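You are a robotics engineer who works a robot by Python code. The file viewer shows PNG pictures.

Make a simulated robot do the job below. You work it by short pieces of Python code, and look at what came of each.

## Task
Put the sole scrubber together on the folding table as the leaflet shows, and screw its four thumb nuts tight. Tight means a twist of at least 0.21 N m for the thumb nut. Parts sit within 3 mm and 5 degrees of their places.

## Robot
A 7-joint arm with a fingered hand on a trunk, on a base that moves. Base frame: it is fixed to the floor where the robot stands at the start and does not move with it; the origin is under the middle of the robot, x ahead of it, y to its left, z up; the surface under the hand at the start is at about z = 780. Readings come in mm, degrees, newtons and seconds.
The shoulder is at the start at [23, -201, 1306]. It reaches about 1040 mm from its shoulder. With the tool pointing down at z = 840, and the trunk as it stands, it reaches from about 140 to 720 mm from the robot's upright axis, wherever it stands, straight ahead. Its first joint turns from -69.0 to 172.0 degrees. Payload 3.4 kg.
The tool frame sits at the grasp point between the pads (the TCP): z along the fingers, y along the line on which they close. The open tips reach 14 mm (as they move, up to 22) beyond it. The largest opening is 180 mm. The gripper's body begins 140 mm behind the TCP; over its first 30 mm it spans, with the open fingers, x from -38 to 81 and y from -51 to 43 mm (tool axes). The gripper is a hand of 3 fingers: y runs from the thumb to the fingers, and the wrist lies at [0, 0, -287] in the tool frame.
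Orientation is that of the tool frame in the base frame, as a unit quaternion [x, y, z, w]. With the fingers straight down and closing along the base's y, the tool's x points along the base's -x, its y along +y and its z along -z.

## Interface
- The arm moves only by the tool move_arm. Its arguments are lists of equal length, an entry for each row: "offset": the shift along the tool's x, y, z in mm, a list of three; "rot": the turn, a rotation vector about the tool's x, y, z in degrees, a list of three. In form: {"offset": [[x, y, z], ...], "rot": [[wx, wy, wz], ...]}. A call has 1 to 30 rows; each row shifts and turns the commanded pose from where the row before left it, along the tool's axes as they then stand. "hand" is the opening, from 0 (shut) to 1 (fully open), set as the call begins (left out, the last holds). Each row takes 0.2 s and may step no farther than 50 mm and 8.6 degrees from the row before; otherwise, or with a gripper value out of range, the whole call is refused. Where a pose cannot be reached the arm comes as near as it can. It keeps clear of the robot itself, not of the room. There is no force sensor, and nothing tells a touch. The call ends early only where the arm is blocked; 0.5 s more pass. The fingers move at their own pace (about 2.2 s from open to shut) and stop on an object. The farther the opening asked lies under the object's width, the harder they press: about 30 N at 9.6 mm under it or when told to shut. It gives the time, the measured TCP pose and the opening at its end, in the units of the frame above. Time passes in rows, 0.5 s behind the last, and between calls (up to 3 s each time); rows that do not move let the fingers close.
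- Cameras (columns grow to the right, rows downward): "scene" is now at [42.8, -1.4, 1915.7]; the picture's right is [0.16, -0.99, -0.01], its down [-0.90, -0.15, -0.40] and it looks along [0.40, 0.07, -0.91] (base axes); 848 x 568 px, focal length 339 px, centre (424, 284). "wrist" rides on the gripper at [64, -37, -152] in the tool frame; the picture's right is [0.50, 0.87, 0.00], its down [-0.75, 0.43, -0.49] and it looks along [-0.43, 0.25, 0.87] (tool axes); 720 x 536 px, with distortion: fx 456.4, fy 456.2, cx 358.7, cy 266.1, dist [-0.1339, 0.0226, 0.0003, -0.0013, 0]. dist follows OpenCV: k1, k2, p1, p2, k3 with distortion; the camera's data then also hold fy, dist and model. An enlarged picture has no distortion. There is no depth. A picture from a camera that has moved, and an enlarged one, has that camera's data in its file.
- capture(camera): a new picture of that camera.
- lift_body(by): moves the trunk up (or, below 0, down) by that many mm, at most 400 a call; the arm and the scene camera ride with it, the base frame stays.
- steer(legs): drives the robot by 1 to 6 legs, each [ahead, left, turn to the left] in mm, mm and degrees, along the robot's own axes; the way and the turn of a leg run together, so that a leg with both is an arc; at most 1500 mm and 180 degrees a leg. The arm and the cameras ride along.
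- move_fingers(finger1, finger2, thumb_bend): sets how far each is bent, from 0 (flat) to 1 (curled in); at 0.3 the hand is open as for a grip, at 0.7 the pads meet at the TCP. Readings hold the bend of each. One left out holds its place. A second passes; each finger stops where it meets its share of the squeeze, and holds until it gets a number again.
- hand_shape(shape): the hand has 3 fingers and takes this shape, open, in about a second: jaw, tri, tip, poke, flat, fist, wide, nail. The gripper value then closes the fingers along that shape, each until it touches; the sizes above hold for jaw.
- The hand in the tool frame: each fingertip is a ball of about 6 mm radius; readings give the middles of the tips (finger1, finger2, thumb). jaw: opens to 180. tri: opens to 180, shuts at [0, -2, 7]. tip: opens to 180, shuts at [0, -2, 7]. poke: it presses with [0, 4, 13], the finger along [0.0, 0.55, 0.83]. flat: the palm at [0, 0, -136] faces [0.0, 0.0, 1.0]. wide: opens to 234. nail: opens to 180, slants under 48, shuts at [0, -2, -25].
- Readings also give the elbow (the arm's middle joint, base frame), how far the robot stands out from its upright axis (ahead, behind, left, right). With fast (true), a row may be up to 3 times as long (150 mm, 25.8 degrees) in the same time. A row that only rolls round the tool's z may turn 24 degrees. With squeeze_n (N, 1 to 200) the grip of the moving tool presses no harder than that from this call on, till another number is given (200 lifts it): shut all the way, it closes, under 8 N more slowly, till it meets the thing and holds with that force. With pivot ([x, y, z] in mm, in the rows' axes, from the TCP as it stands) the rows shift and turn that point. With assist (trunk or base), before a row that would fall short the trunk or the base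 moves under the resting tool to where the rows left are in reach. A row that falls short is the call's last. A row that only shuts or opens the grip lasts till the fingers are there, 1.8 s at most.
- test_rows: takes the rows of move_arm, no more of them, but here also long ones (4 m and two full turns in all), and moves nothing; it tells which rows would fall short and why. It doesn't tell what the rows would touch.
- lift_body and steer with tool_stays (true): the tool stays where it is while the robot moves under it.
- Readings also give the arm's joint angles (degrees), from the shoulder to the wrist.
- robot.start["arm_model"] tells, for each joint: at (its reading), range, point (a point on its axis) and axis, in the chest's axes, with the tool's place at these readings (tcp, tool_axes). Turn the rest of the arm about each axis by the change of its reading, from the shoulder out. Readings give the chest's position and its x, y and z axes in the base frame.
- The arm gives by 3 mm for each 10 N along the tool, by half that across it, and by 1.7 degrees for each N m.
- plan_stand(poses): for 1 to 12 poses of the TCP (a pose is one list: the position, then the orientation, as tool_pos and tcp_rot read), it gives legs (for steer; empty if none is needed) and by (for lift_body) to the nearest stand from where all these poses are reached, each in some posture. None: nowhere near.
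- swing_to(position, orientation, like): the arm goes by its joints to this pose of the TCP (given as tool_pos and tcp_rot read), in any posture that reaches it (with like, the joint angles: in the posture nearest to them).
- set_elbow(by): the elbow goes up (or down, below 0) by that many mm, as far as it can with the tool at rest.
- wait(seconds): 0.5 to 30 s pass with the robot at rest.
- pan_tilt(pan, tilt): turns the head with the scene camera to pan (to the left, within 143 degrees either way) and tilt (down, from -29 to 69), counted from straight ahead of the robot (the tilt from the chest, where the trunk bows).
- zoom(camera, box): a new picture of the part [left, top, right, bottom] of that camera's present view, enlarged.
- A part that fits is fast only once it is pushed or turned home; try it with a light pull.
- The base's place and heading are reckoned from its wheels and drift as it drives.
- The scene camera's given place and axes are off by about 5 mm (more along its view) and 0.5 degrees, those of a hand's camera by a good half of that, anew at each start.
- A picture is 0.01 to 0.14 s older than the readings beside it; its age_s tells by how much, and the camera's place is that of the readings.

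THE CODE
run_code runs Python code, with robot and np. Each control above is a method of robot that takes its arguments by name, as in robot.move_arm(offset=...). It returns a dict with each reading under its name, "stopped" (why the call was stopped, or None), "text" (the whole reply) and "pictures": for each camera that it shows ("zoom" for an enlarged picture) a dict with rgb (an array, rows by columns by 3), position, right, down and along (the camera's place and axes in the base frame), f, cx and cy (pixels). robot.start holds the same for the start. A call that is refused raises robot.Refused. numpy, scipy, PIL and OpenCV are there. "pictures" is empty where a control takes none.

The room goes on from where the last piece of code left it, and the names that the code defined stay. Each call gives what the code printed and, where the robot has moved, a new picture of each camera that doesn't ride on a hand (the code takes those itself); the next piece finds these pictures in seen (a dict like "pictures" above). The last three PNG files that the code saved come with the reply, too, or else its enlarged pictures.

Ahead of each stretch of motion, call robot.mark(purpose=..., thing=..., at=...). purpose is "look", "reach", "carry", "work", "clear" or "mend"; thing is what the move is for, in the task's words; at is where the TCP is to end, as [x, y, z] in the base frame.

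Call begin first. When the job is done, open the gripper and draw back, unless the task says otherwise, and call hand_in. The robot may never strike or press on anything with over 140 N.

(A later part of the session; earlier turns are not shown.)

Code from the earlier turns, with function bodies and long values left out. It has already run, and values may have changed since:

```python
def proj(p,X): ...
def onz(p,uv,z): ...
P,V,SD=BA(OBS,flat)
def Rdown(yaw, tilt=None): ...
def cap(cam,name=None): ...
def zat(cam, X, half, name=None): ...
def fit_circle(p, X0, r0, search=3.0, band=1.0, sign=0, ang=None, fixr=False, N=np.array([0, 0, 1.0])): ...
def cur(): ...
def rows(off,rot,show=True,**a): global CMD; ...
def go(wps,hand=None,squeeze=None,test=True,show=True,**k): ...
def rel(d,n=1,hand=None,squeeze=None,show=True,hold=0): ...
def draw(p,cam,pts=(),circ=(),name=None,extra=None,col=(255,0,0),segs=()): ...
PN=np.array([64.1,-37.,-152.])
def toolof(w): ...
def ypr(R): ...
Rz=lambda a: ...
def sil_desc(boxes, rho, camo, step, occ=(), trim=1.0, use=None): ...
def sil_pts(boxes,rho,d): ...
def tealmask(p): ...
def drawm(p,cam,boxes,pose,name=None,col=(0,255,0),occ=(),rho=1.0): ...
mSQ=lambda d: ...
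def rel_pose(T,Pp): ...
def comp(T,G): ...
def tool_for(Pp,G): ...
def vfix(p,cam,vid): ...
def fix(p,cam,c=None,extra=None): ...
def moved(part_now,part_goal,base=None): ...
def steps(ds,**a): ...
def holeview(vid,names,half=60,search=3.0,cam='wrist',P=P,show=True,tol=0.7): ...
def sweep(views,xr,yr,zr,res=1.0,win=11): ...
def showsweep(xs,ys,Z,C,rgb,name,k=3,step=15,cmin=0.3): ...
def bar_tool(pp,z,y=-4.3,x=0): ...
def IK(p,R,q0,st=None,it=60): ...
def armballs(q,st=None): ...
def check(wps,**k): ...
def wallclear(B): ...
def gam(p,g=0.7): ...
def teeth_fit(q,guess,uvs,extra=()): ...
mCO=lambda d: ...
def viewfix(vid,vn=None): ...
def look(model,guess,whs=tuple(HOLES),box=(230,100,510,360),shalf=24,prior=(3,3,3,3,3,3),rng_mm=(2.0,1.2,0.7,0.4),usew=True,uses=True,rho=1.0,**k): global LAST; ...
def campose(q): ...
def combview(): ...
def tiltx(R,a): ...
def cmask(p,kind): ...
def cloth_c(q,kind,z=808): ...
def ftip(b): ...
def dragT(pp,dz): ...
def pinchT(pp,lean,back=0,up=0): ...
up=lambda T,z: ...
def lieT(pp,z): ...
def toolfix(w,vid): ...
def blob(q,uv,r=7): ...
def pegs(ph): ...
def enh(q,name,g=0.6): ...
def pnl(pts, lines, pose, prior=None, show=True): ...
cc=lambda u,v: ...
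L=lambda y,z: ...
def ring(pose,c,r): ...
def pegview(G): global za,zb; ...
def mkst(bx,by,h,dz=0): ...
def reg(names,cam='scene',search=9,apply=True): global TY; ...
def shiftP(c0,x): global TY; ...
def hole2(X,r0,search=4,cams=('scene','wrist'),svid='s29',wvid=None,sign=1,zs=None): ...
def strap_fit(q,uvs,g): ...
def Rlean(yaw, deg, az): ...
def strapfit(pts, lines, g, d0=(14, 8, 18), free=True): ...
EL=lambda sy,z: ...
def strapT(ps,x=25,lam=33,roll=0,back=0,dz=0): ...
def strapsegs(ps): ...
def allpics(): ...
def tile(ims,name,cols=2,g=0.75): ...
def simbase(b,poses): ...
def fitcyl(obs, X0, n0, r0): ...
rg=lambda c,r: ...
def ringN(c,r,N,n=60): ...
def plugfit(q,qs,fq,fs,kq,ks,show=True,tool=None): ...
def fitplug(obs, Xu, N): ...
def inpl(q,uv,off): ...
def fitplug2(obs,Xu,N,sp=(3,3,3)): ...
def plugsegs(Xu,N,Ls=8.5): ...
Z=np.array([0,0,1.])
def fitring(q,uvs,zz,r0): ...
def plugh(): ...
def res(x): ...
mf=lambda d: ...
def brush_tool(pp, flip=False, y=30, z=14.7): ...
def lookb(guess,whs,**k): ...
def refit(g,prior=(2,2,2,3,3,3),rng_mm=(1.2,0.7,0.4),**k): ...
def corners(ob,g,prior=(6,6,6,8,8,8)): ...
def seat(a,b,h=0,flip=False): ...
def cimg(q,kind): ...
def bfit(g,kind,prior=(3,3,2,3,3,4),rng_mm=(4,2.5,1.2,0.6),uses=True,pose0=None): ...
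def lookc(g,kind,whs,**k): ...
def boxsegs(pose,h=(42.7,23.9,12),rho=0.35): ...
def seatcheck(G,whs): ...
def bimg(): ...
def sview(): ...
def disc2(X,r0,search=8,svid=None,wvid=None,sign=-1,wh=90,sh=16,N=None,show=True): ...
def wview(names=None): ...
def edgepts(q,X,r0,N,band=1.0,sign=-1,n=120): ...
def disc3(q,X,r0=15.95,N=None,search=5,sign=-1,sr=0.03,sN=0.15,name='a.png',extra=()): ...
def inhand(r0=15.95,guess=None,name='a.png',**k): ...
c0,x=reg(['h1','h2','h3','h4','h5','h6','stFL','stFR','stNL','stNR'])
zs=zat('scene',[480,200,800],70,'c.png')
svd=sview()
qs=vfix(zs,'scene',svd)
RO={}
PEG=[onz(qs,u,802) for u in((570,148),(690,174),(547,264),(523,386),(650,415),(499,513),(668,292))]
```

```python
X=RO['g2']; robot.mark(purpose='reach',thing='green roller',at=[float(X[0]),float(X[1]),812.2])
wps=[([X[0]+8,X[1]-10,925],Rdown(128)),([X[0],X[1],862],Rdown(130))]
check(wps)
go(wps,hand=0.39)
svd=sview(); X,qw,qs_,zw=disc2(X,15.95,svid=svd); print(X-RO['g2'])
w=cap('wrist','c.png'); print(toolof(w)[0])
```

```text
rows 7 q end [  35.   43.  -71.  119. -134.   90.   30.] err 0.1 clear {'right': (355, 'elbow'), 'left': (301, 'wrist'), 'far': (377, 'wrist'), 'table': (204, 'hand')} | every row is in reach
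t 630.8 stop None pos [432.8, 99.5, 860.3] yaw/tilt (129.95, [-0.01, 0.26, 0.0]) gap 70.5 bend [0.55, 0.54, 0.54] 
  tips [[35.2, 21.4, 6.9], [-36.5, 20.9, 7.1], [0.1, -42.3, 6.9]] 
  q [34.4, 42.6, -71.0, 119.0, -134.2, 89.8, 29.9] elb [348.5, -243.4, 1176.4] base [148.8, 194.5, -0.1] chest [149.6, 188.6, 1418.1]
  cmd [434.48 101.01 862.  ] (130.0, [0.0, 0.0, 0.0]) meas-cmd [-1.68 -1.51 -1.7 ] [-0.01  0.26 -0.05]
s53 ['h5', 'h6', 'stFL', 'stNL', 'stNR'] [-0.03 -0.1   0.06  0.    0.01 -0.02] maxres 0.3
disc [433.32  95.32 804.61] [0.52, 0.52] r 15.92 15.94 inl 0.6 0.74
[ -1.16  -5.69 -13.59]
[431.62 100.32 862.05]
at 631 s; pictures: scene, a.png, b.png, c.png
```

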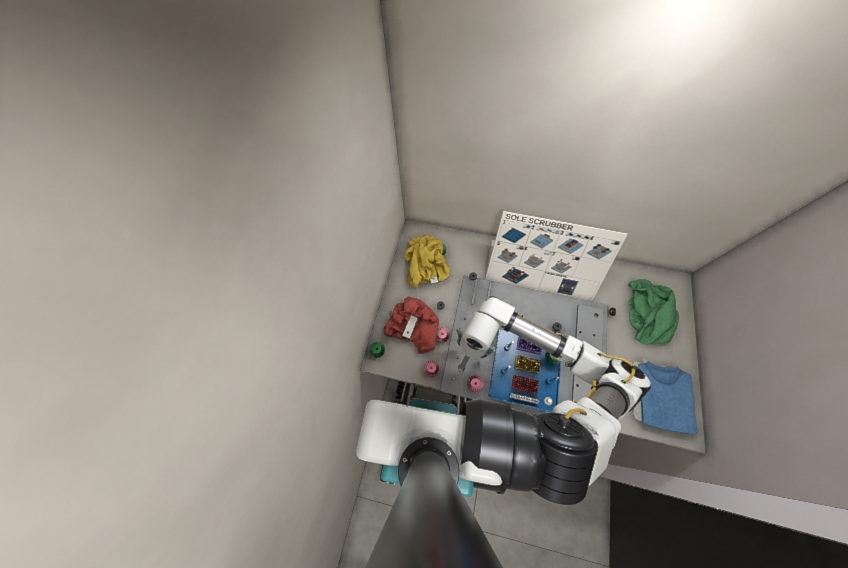

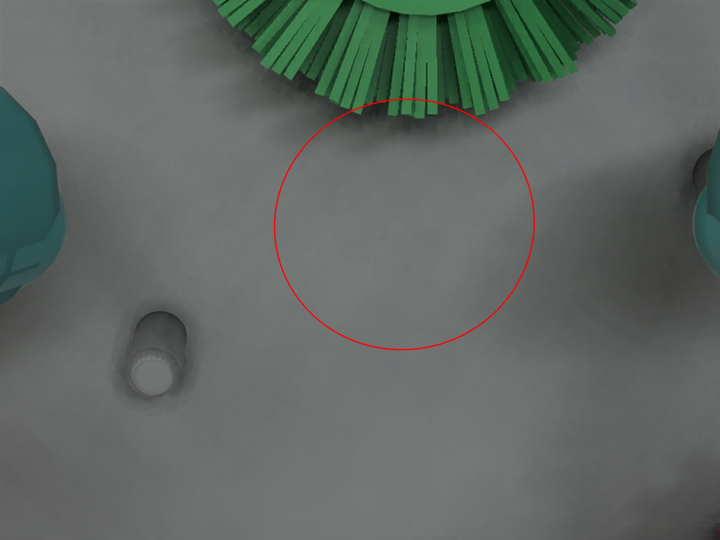

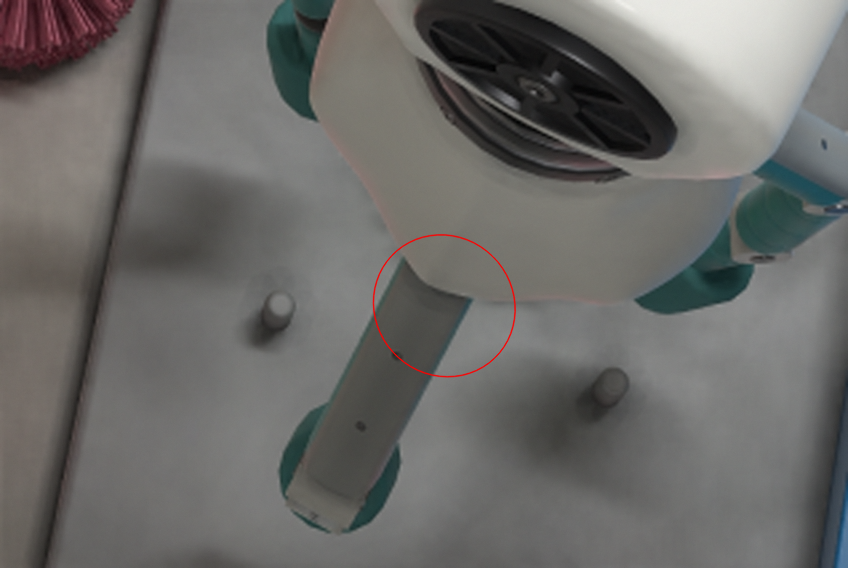

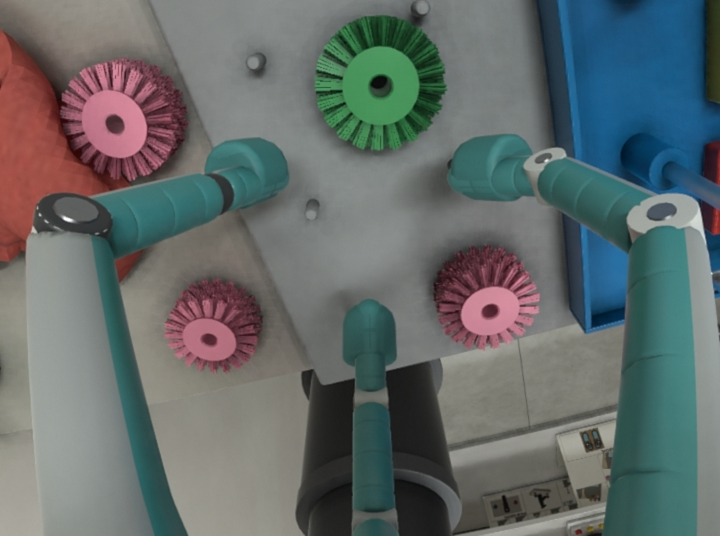

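```python
w=cap('wrist'); qq=fix(w,'wrist'); g=onz(qq,(380,85),818.2); print(g)
zw=zat('wrist',g,110); qw=fix(zw,'wrist'); X3,N3,n_,e_=disc3(qw,g); print(X3,N3,n_,e_); print(fit_circle(qw,g,15.95,5,sign=-1))
for uv in [(256,60),(420,7),(312,210)]: print(onz(qq,uv,802))
for uv,z in [((115,124),810.7),((209,340),810.7),((490,311),818.2)]: print(onz(qq,uv,z))
z=zat('scene',[500,100,800],110,'b.png')
```

```text
[475.56  78.59 818.2 ]
[474.86  78.56 818.8 ] [ 0.01 -0.01  1.  ] 118 0.01987168860715105
(array([474.76,  78.56, 818.2 ]), np.float64(16.013493400599863), 0.029543992884639173, 1.0)
[502.98 126.04 802.  ]
[498.21  51.65 802.  ]
[427.69 131.04 802.  ]
[503.33 196.92 810.7 ]
[377.54 217.5  810.7 ]
[346.02  60.62 818.2 ]
at 631 s; pictures: a.png, b.png
```

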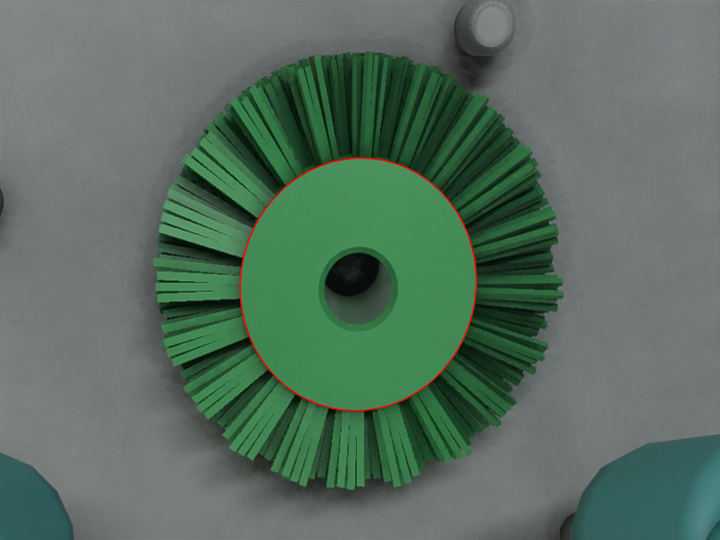

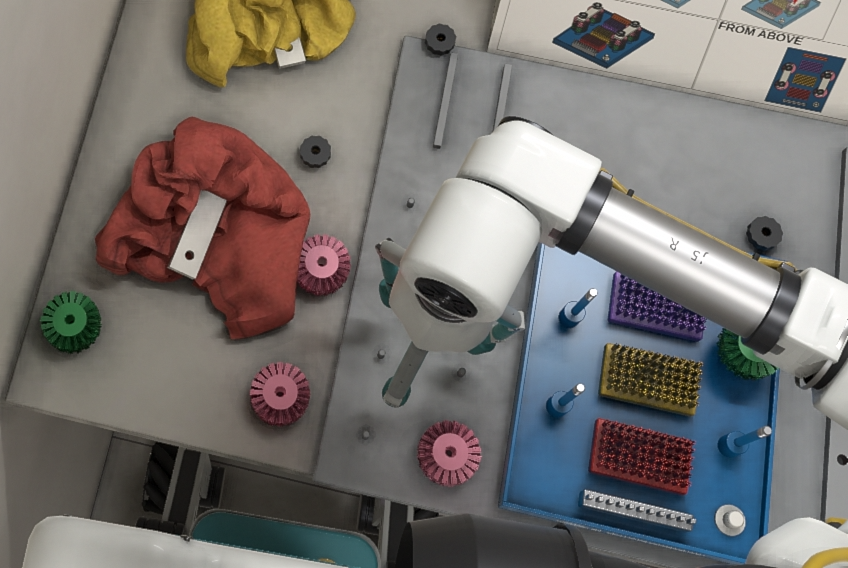

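```python
def relroller(g,zt,name='a.png',half=100):
    # roller top centre in the commanded frame, from the wrist camera alone
    w_=cap('wrist'); pT,RT=toolof(w_); zw=zat('wrist',g,half); q_=fix(zw,'wrist'); pT=np.array(zw['position'])-RT.apply(PN)
    X3,N3,n_,e_=disc3(q_,np.array(g,float),name=name,search=7)
    c=fit_circle(q_,onz(q_,proj(q_,X3),zt-(CMD[0][2]-pT[2])*0),15.95,2,sign=-1)
    print('seen',X3,N3,n_,round(e_,3),'level fit',c[0],round(c[1],2),'tool by cam',pT,'cmd',CMD[0]); return X3-pT+CMD[0]
Xc=relroller([474.8,78.6,818.2],818.2); print(Xc)
robot.mark(purpose='reach',thing='green roller',at=[float(Xc[0]),float(Xc[1]),812.5])
go([([Xc[0],Xc[1],850],Rdown(116.5))])
Xc=relroller([474.8,78.6,818.2],818.2); print(Xc); w=cap('wrist','b.png')
```

```text
seen [474.86  78.55 818.87] [ 0. -0.  1.] 117 0.022 level fit [474.76  78.55 818.2 ] 16.01 tool by cam [431.62 100.32 862.05] cmd [434.48 101.01 862.  ]
[477.72  79.25 818.82]
t 632.9 stop None pos [479.5, 79.7, 851.1] yaw/tilt (116.5, [0.16, 0.04, 0.0]) gap 70.5 bend [0.55, 0.54, 0.54] 
  tips [[35.2, 21.4, 6.9], [-36.5, 20.9, 7.1], [0.1, -42.3, 6.9]] 
  q [34.0, 43.3, -66.5, 112.4, -132.4, 87.4, 35.4] elb [346.9, -252.2, 1178.3] base [148.8, 194.5, -0.1] chest [149.8, 188.6, 1418.1]
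  cmd [477.72  79.25 850.  ] (116.5, [0.0, 0.0, 0.0]) meas-cmd [1.78 0.45 1.1 ] [ 0.16  0.04 -0.  ]
seen [480.07  76.79 818.35] [ 0. -0.  1.] 117 0.019 level fit [480.01  76.82 818.2 ] 15.97 tool by cam [477.52  80.3  850.53] cmd [477.72  79.25 850.  ]
[480.27  75.74 817.83]
at 633 s; pictures: scene, a.png, b.png
```

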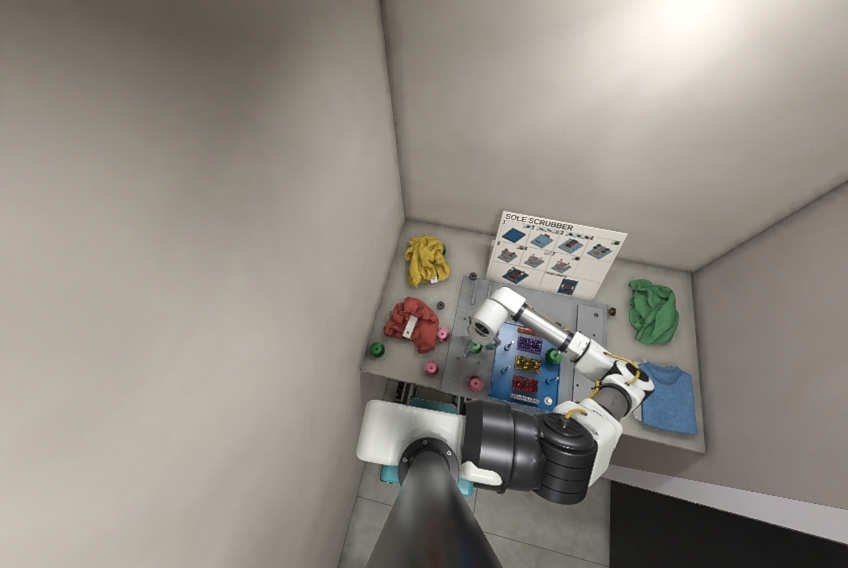

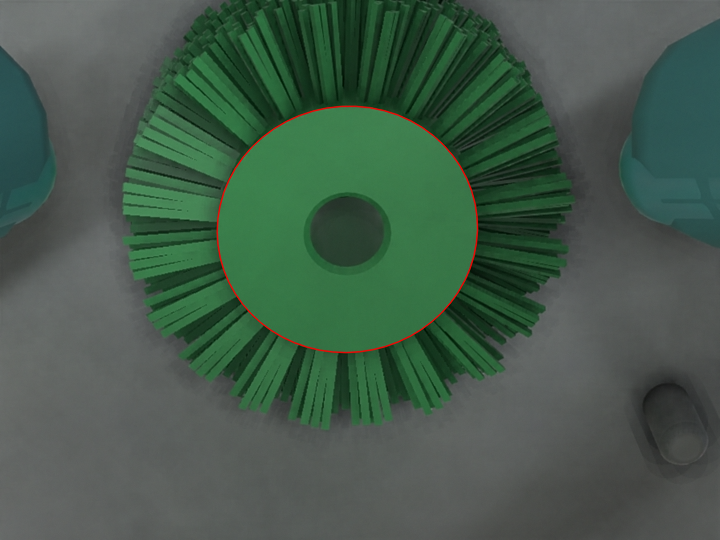

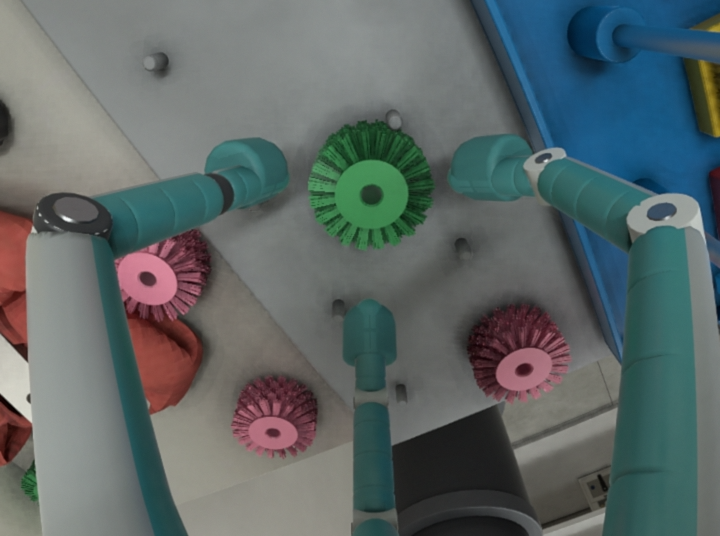

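```python
w=cap('wrist'); qq=fix(w,'wrist')
for uv in [(154,62),(394,119),(464,250),(339,310)]: print(onz(qq,uv,802))
Xc=relroller([480,77,818.2],818.2); print(Xc)
```

```text
[577.85 122.54 802.  ]
[499.08  51.93 802.  ]
[423.9   56.68 802.  ]
[429.13 130.37 802.  ]
seen [480.06  76.8  818.32] [ 0. -0.  1.] 119 0.022 level fit [480.01  76.84 818.2 ] 15.97 tool by cam [477.52  80.3  850.53] cmd [477.72  79.25 850.  ]
[480.26  75.75 817.79]
at 633 s; pictures: a.png
```

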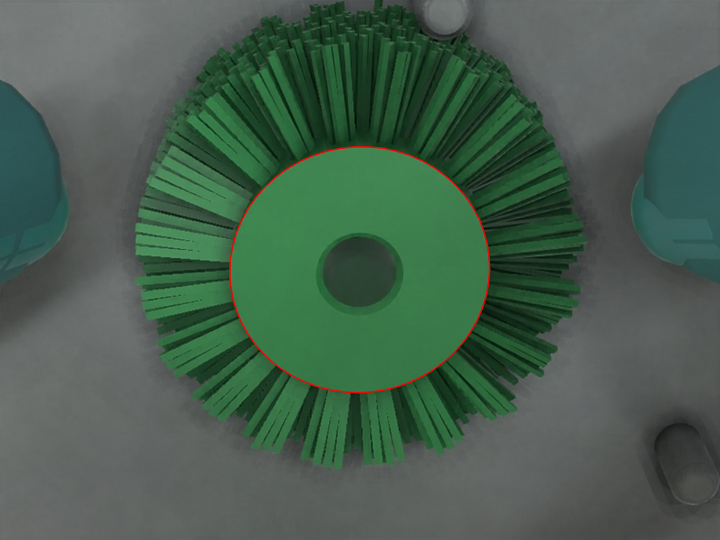

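```python
robot.mark(purpose='reach',thing='green roller',at=[480.3,75.8,812.0])
go([([Xc[0],Xc[1],811.8],Rdown(116.5))],v=30)
rel([0,0,0],1,hand=0.22,squeeze=20,hold=1)
ih=inhand(); print(ih)
S=P['stNR']; wps=[([Xc[0],Xc[1],870],Rdown(116.5)),([Xc[0]-10,Xc[1]-20,965],Rdown(116.5)),([S[0]+10,S[1]+40,965],Rdown(116.5)),([S[0],S[1],S[2]+31],Rdown(116.5))]
check(wps,blend=25)
```

```text
t 634.1 stop None pos [480.8, 75.2, 811.4] yaw/tilt (116.5, [0.16, 0.04, 0.0]) gap 70.5 bend [0.55, 0.54, 0.54] 
  tips [[35.2, 21.4, 6.9], [-36.5, 20.9, 7.1], [0.1, -42.3, 6.9]] 
  q [31.9, 42.6, -67.7, 107.6, -134.7, 82.9, 33.3] elb [341.0, -243.6, 1166.1] base [148.8, 194.5, -0.1] chest [149.7, 188.6, 1418.1]
  cmd [480.26  75.75 811.8 ] (116.5, [0.0, 0.0, 0.0]) meas-cmd [ 0.54 -0.55 -0.4 ] [ 0.16  0.04 -0.  ]
t 635.4 stop None pos [480.9, 75.0, 811.4] yaw/tilt (116.5, [0.16, 0.04, 0.0]) gap 50.9 bend [0.6, 0.6, 0.58] 
  tips [[24.6, 16.1, 5.4], [-25.7, 16.3, 6.1], [0.4, -29.3, 5.8]] 
  q [31.9, 42.6, -67.7, 107.6, -134.7, 82.8, 33.3] elb [341.0, -243.6, 1166.1] base [148.8, 194.5, -0.1] chest [149.8, 188.6, 1418.1]
  cmd [480.26  75.75 811.8 ] (116.5, [0.0, 0.0, 0.0]) meas-cmd [ 0.64 -0.75 -0.4 ] [ 0.16  0.04 -0.  ]
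(array([-0.1 , -0.03, -7.47]), array([-0.  ,  0.02, -1.  ]), 0.01783337548217112)
rows 13 q end [  24.   95.  -62.  125. -110.   57.   11.] err 0.2 clear {'right': (245, 'elbow'), 'left': (326, 'wrist'), 'far': (382, 'wrist'), 'table': (171, 'hand')} | every row is in reach
at 635 s; pictures: scene, a.png
```

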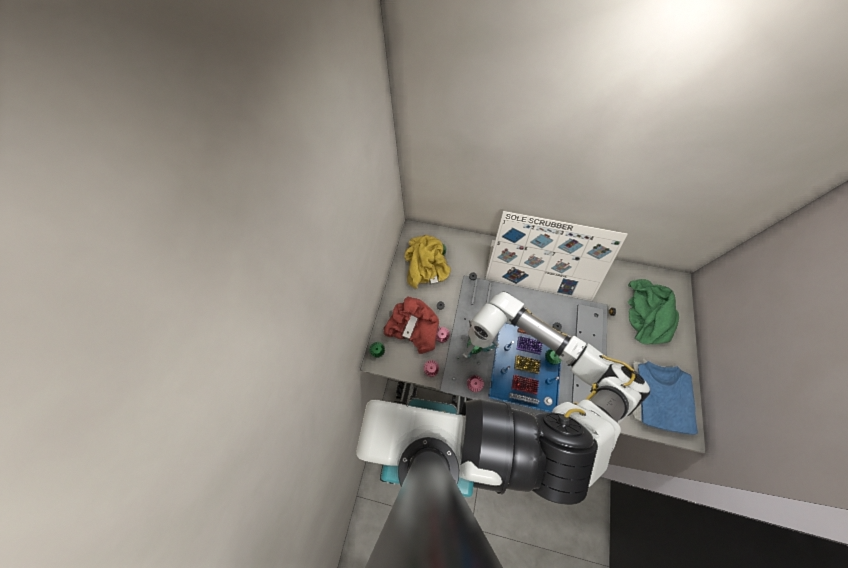

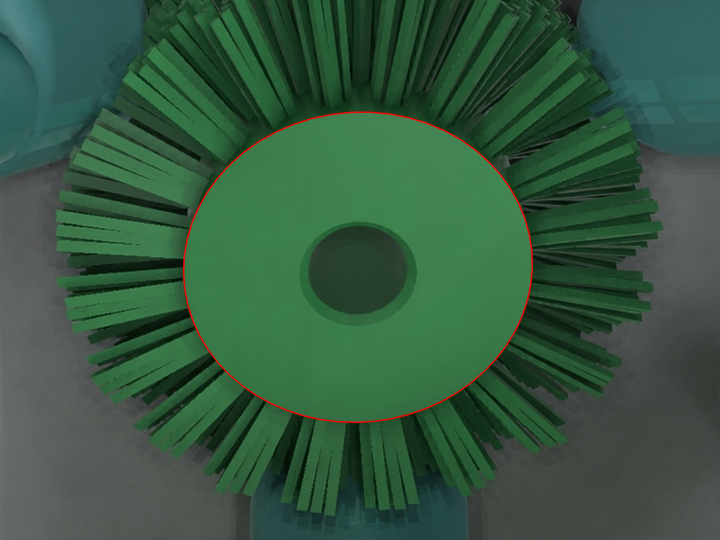

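```python
robot.mark(purpose='carry',thing='green roller',at=[float(S[0]),float(S[1]),856.5])
go(wps,blend=25)
def overstud(S,names=None):
    global svd
    ih=inhand(name=None); w_=cap('wrist','c.png'); pT,RT=toolof(w_); X=pT+RT.apply(ih[0])
    svd=sview(); wv=wview(names); qw=vfix(zat('wrist',X,110),'wrist',wv); X3,N3,n_,e_=disc3(qw,X,name='a.png',extra=[ringN(S,4,Z)])
    off=X3-30*N3-S; print('inhand',ih,'\n top',X3,N3,'bottom-stud',off,' top-stud',X3-S)
    qs=vfix(zat('scene',X3,18),'scene',svd); draw(qs,None,segs=[ringN(X3,15.95,N3),ringN(S,4,Z)],name='b.png')
    return off,ih
off,ih=overstud(S)
```

```text
t 638.5 stop None pos [395.5, -187.4, 938.9] yaw/tilt (116.5, [0.16, 0.04, 0.0]) gap 50.8 bend [0.6, 0.6, 0.58] 
  tips [[25.8, 15.8, 6.1], [-24.6, 14.8, 6.3], [-0.1, -29.8, 5.7]] 
  q [23.8, 94.4, -60.6, 125.3, -110.0, 58.3, 11.8] elb [182.2, -396.1, 1425.8] base [148.7, 194.5, -0.1] chest [148.5, 185.6, 1419.4]
  cmd [ 394.92 -188.19  939.42] (116.5, [0.0, 0.0, 0.0]) meas-cmd [ 0.58  0.79 -0.52] [ 0.16  0.04 -0.  ]
s54 ['h3', 'h5', 'h6', 'stFL', 'stNL'] [-0.02 -0.01  0.02  0.   -0.   -0.01] maxres 0.5
w55 ['stFR'] [ 0.18 -0.91 -0.38 -0.04 -0.   -0.01] maxres 0.1
inhand (array([ 0.2 , -1.39, -7.37]), array([ 0.  ,  0.01, -1.  ]), 0.017143882428813484) 
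 top [ 396.25 -187.1   947.56] [-0.   -0.01  1.  ] bottom-stud [1.46 1.35 9.14]  top-stud [ 1.33  1.09 39.14]
at 639 s; pictures: scene, c.png, a.png, b.png
```

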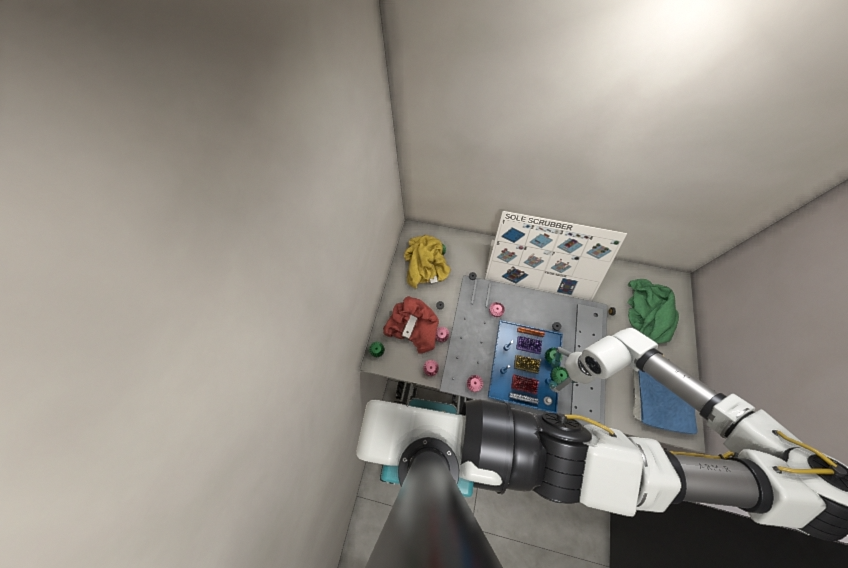

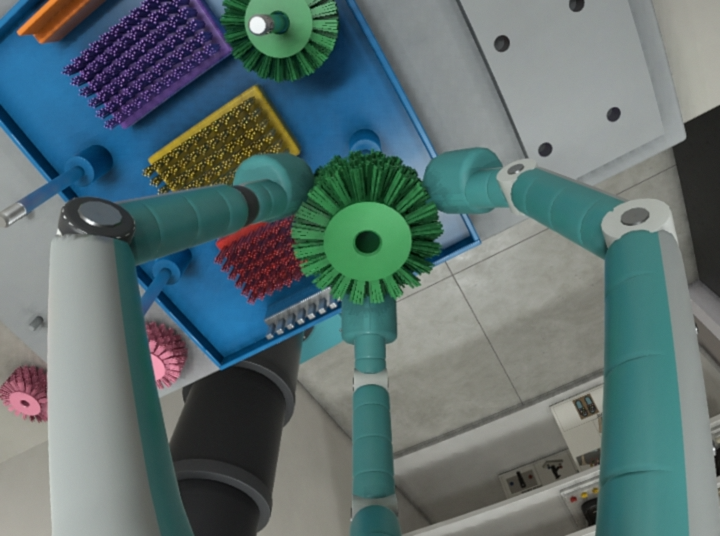

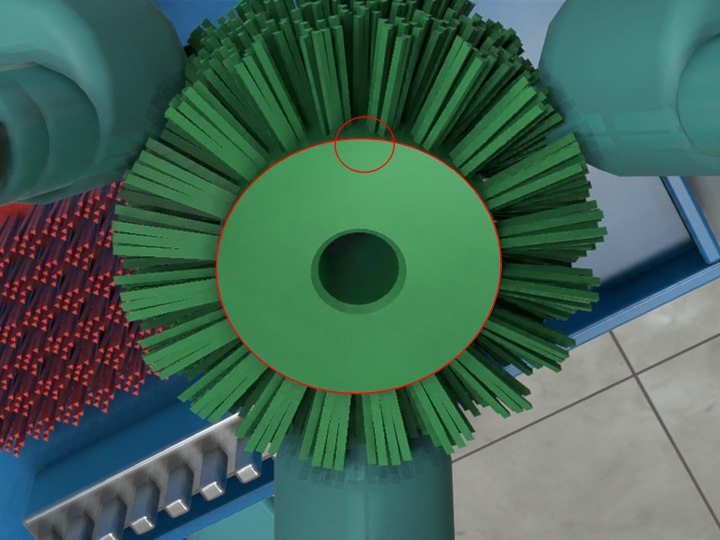

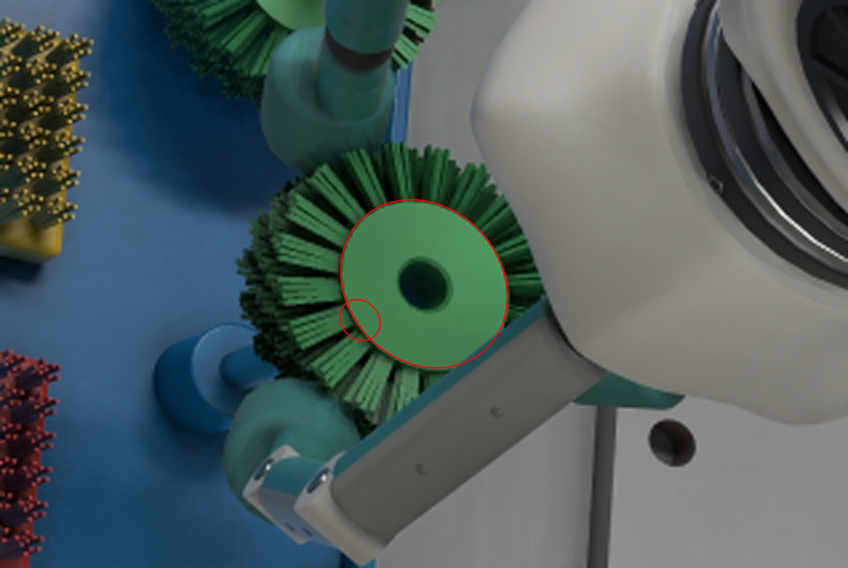

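```python
steps([[-off[0]*0.7,-off[1]*0.7,-3],[-off[0]*0.3,-off[1]*0.3,-4],[0,0,-5],[0,0,-5]])
ih2=inhand(name='a.png'); print(ih2)
def lower_on(ih,ih2,zrel,zup):
    assert abs(ih2[0][2]-ih[0][2])<0.8 and np.linalg.norm(ih2[1]-ih[1])<0.04
    p,R=cur(); go([([p[0],p[1],zrel],R)],v=22,vend=0.2); print(inhand(name='a.png'))
lower_on(ih,ih2,855.5,0); z=zat('scene',[S[0],S[1],860],20,'b.png')
```

```text
t 640.1 stop None pos [394.0, -189.4, 923.1] yaw/tilt (116.5, [0.16, 0.04, 0.0]) gap 51.0 bend [0.6, 0.6, 0.58] 
  tips [[25.3, 14.1, 6.3], [-26.1, 14.2, 6.5], [-0.1, -29.8, 5.7]] 
  q [22.8, 92.8, -61.6, 123.8, -111.9, 57.1, 12.2] elb [188.2, -392.3, 1418.0] base [148.8, 194.5, -0.1] chest [148.6, 185.5, 1419.4]
  cmd [ 393.45 -189.54  922.42] (116.5, [0.0, 0.0, 0.0]) meas-cmd [0.55 0.14 0.68] [ 0.16  0.04 -0.  ]
(array([-0.02, -1.9 , -7.42]), array([-0.,  0., -1.]), 0.017939087277898835)
t 641.8 stop None pos [393.0, -189.2, 856.0] yaw/tilt (116.5, [0.16, 0.04, 0.0]) gap 51.2 bend [0.6, 0.6, 0.58] 
  tips [[25.3, 14.1, 6.3], [-26.1, 14.2, 6.5], [-0.2, -31.5, 7.0]] 
  q [19.5, 85.7, -64.1, 116.7, -118.2, 53.8, 13.1] elb [202.0, -388.4, 1370.2] base [148.8, 194.5, -0.1] chest [148.7, 185.6, 1419.4]
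  cmd [ 393.45 -189.54  855.5 ] (116.5, [0.0, 0.0, 0.0]) meas-cmd [-0.45  0.34  0.5 ] [ 0.16  0.04 -0.  ]
(array([ 0.06, -2.3 , -7.35]), array([-0.,  0., -1.]), 0.018333932548483034)
at 642 s; pictures: scene, a.png, b.png
```

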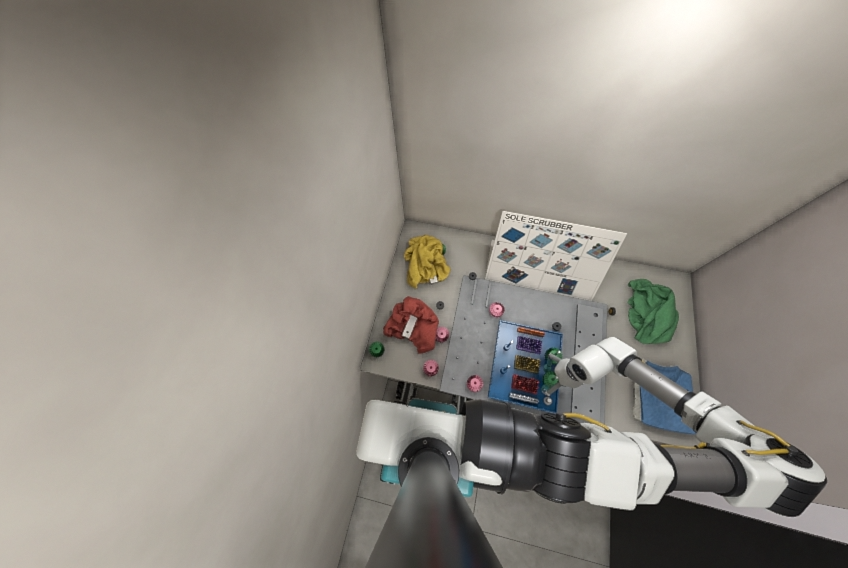

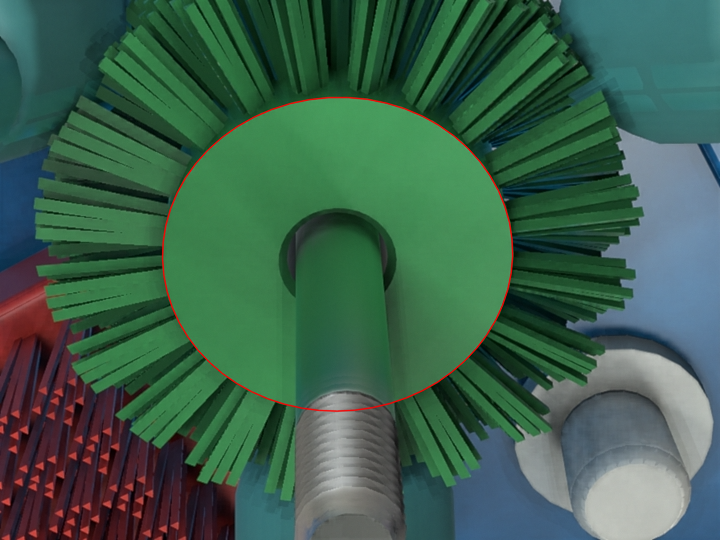

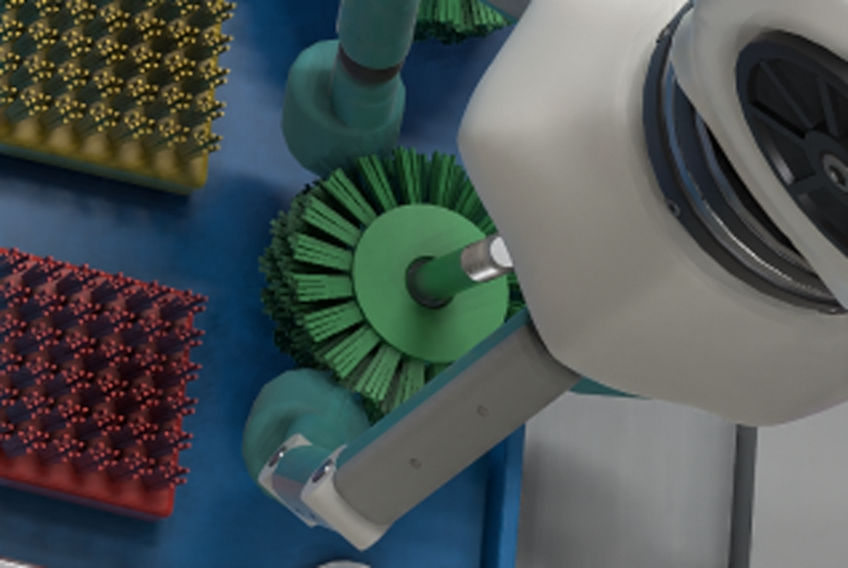

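```python
z=zat('scene',RO['g3'],30,'a.png'); z2=zat('scene',[420,440,600],90,'b.png'); z3=zat('scene',[850,330,800],45,'c.png')
```

```text
at 642 s; pictures: a.png, b.png, c.png
```

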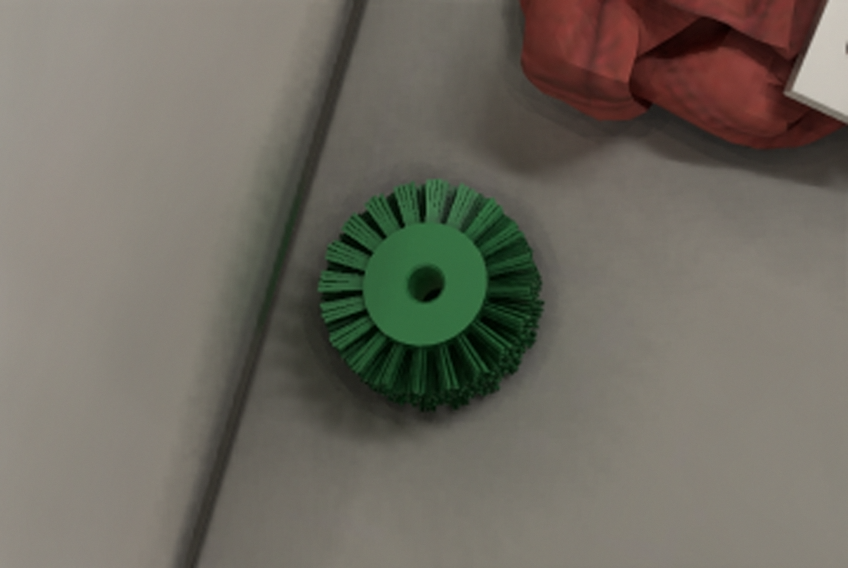

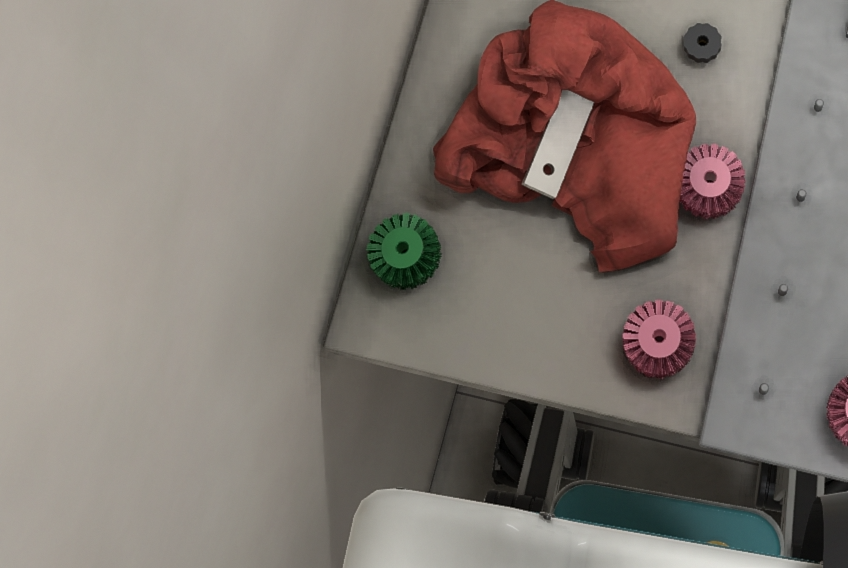

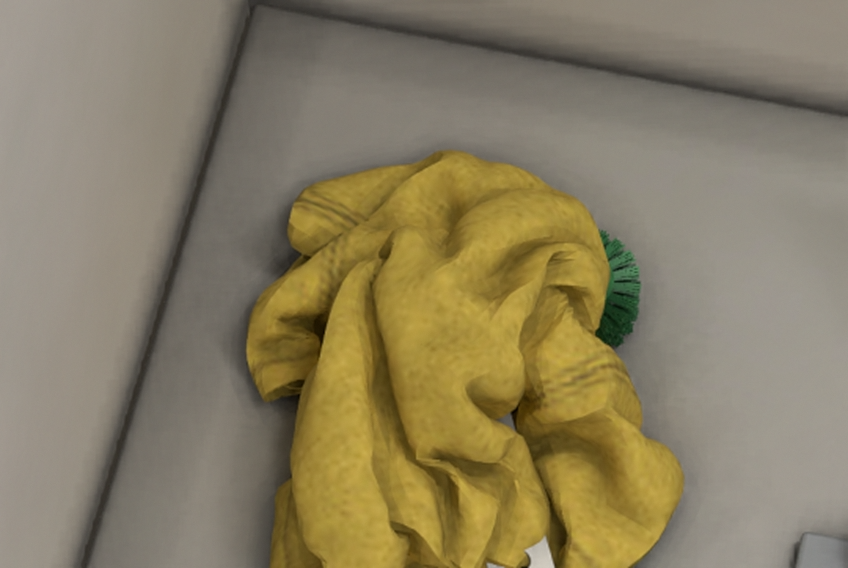

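```python
svd=sview(); q=vfix(z,'scene',svd); q2=vfix(z2,'scene',svd)
print([onz(q,u,780.5) for u in [(366,2),(285,280),(197,560)]])
print('wall side',[onz(q,u,780.5) for u in [(351,2),(270,280),(178,560)]])
print(fit_circle(q,RO['g3'],15.95,5,sign=-1))
print([onz(q2,u,780.5) for u in [(325,349),(600,418),(428,2)]])
print(onz(q2,(430,490),0),onz(q2,(458,385),0), q2['position'])
```

```text
s56 ['h3', 'h5', 'h6', 'stFL', 'stFR', 'stNL'] [-0.08 -0.05  0.02  0.    0.   -0.01] maxres 0.5
[array([486.4 , 465.21, 780.5 ]), array([409.02, 469.14, 780.5 ]), array([334.32, 474.57, 780.5 ])]
wall side [array([485.73, 469.22, 780.5 ]), array([408.37, 473.06, 780.5 ]), array([333.51, 479.43, 780.5 ])]
(array([408.43, 426.71, 810.7 ]), np.float64(15.968645007520509), 0.03872951400930379, 1.0)
[array([327.29, 473.73, 780.5 ]), array([311.92, 255.02, 780.5 ]), array([621.4 , 457.23, 780.5 ])]
[281.69 483.01   0.  ] [408.46 475.37   0.  ] [ 172.37  191.65 2033.93]
at 642 s; pictures: 4495_zoom.png, 4497_zoom.png, 4499_zoom.png
```

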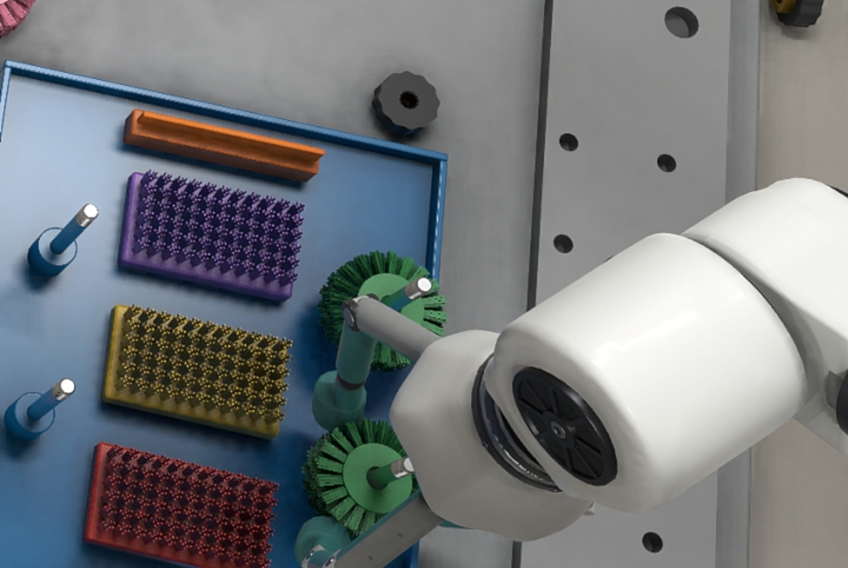

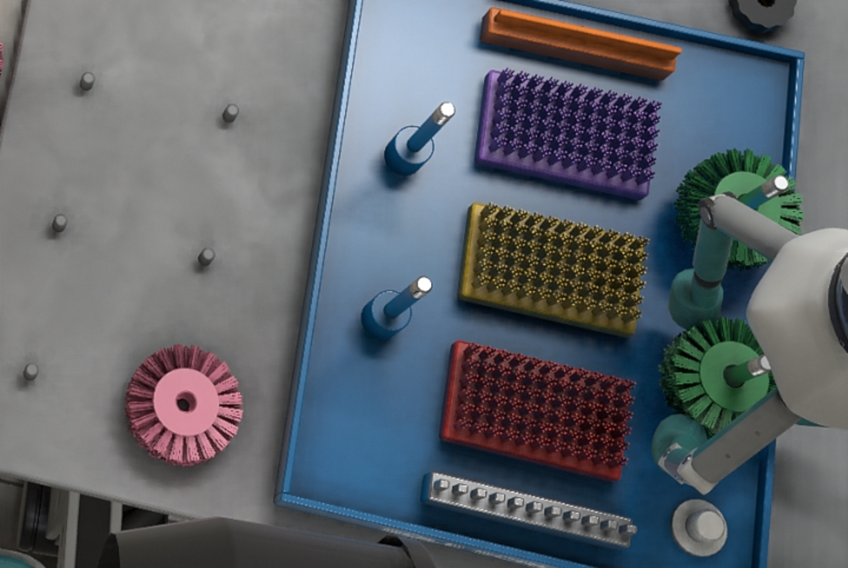

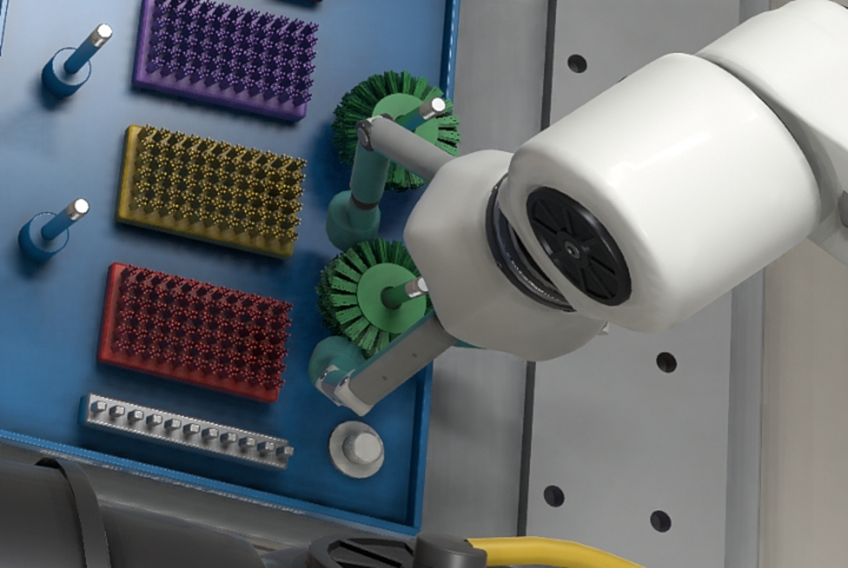

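```python
def wallclear(B):
    out={}
    for c,r,n in B:
        r=r-4
        for w,dist in(('right',c[1]-(-715-0.083*(c[0]-254))),('left',(472-0.065*(c[0]-408))-c[1]),('far',967+0.061*c[1]-c[0]),('table',c[2]-780 if c[0]>230 else 999)):
            if w not in out or dist-r<out[w][0]: out[w]=(round(float(dist-r)),n)
    return out
RO['g3']=np.array([408.4,426.7,810.7]); X=RO['g3']; p,R=cur()
Rg=Rlean(116.5,9,86.5)
wps=[([p[0],p[1],945],R),([p[0]+10,p[1]+50,960],R),([415,330,935],Rg),([X[0],X[1]-8,858],Rg)]
check(wps,blend=25); check(wps+[([X[0],X[1],806],Rg)],blend=25)
```

```text
rows 21 q end [  32.    0.  -74.   94. -147.   93.   52.] err 0.1 clear {'right': (238, 'elbow'), 'left': (27, 'hand'), 'far': (447, 'wrist'), 'table': (198, 'hand')} | every row is in reach
rows 22 q end [  30.   -1.  -75.   86. -149.   86.   50.] err 0.2 clear {'right': (238, 'elbow'), 'left': (19, 'hand'), 'far': (447, 'wrist'), 'table': (146, 'hand')} | every row is in reach
at 642 s; pictures: scene
```

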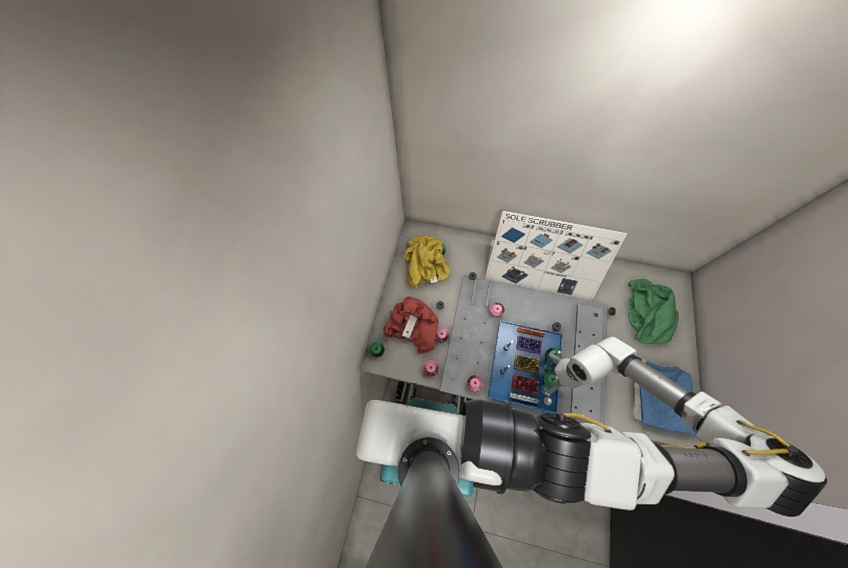

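```python
robot.mark(purpose='clear',thing='green roller',at=[float(p[0]),float(p[1]),945.0])
rel([0,0,0],1,hand=0.35)
robot.mark(purpose='reach',thing='green roller',at=[float(X[0]),float(X[1]),806.0])
go(wps,blend=25)
Xc=relroller(X,810.7); print(Xc); w=cap('wrist','b.png'); z=zat('scene',X+[0,0,60],50,'c.png')
```

```text
t 643.1 stop None pos [392.8, -189.7, 856.4] yaw/tilt (116.5, [0.16, 0.04, 0.0]) gap 61.7 bend [0.57, 0.57, 0.56] 
  tips [[31.9, 17.4, 6.9], [-32.3, 18.0, 6.8], [0.5, -37.1, 6.3]] 
  q [19.5, 85.8, -64.1, 116.8, -118.2, 53.8, 13.1] elb [200.4, -388.4, 1371.6] base [148.8, 194.5, -0.1] chest [148.6, 185.6, 1419.4]
  cmd [ 393.45 -189.54  855.5 ] (116.5, [0.0, 0.0, 0.0]) meas-cmd [-0.65 -0.16  0.9 ] [ 0.16  0.04 -0.  ]
t 647.8 stop None pos [409.2, 419.8, 860.7] yaw/tilt (116.48, [8.77, -0.44, 0.0]) gap 62.1 bend [0.56, 0.56, 0.56] 
  tips [[32.9, 17.7, 6.8], [-33.2, 19.4, 8.1], [-0.4, -37.9, 6.3]] 
  q [36.4, 1.0, -77.9, 93.6, -143.1, 90.5, 55.6] elb [402.0, 20.3, 1114.3] base [148.8, 194.5, -0.1] chest [150.1, 190.9, 1418.4]
  cmd [408.4 418.7 858. ] (116.5, [8.98, -0.55, 0.0]) meas-cmd [0.8 1.1 2.7] [-0.22  0.12 -0.02]
seen [409.17 427.65 805.87] [-0. -0.  1.] 120 0.019 level fit [410.68 425.99 810.7 ] 15.57 tool by cam [407.62 419.26 859.5 ] cmd [408.4 418.7 858. ]
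[409.95 427.09 804.37]
at 648 s; pictures: scene, a.png, b.png, c.png
```

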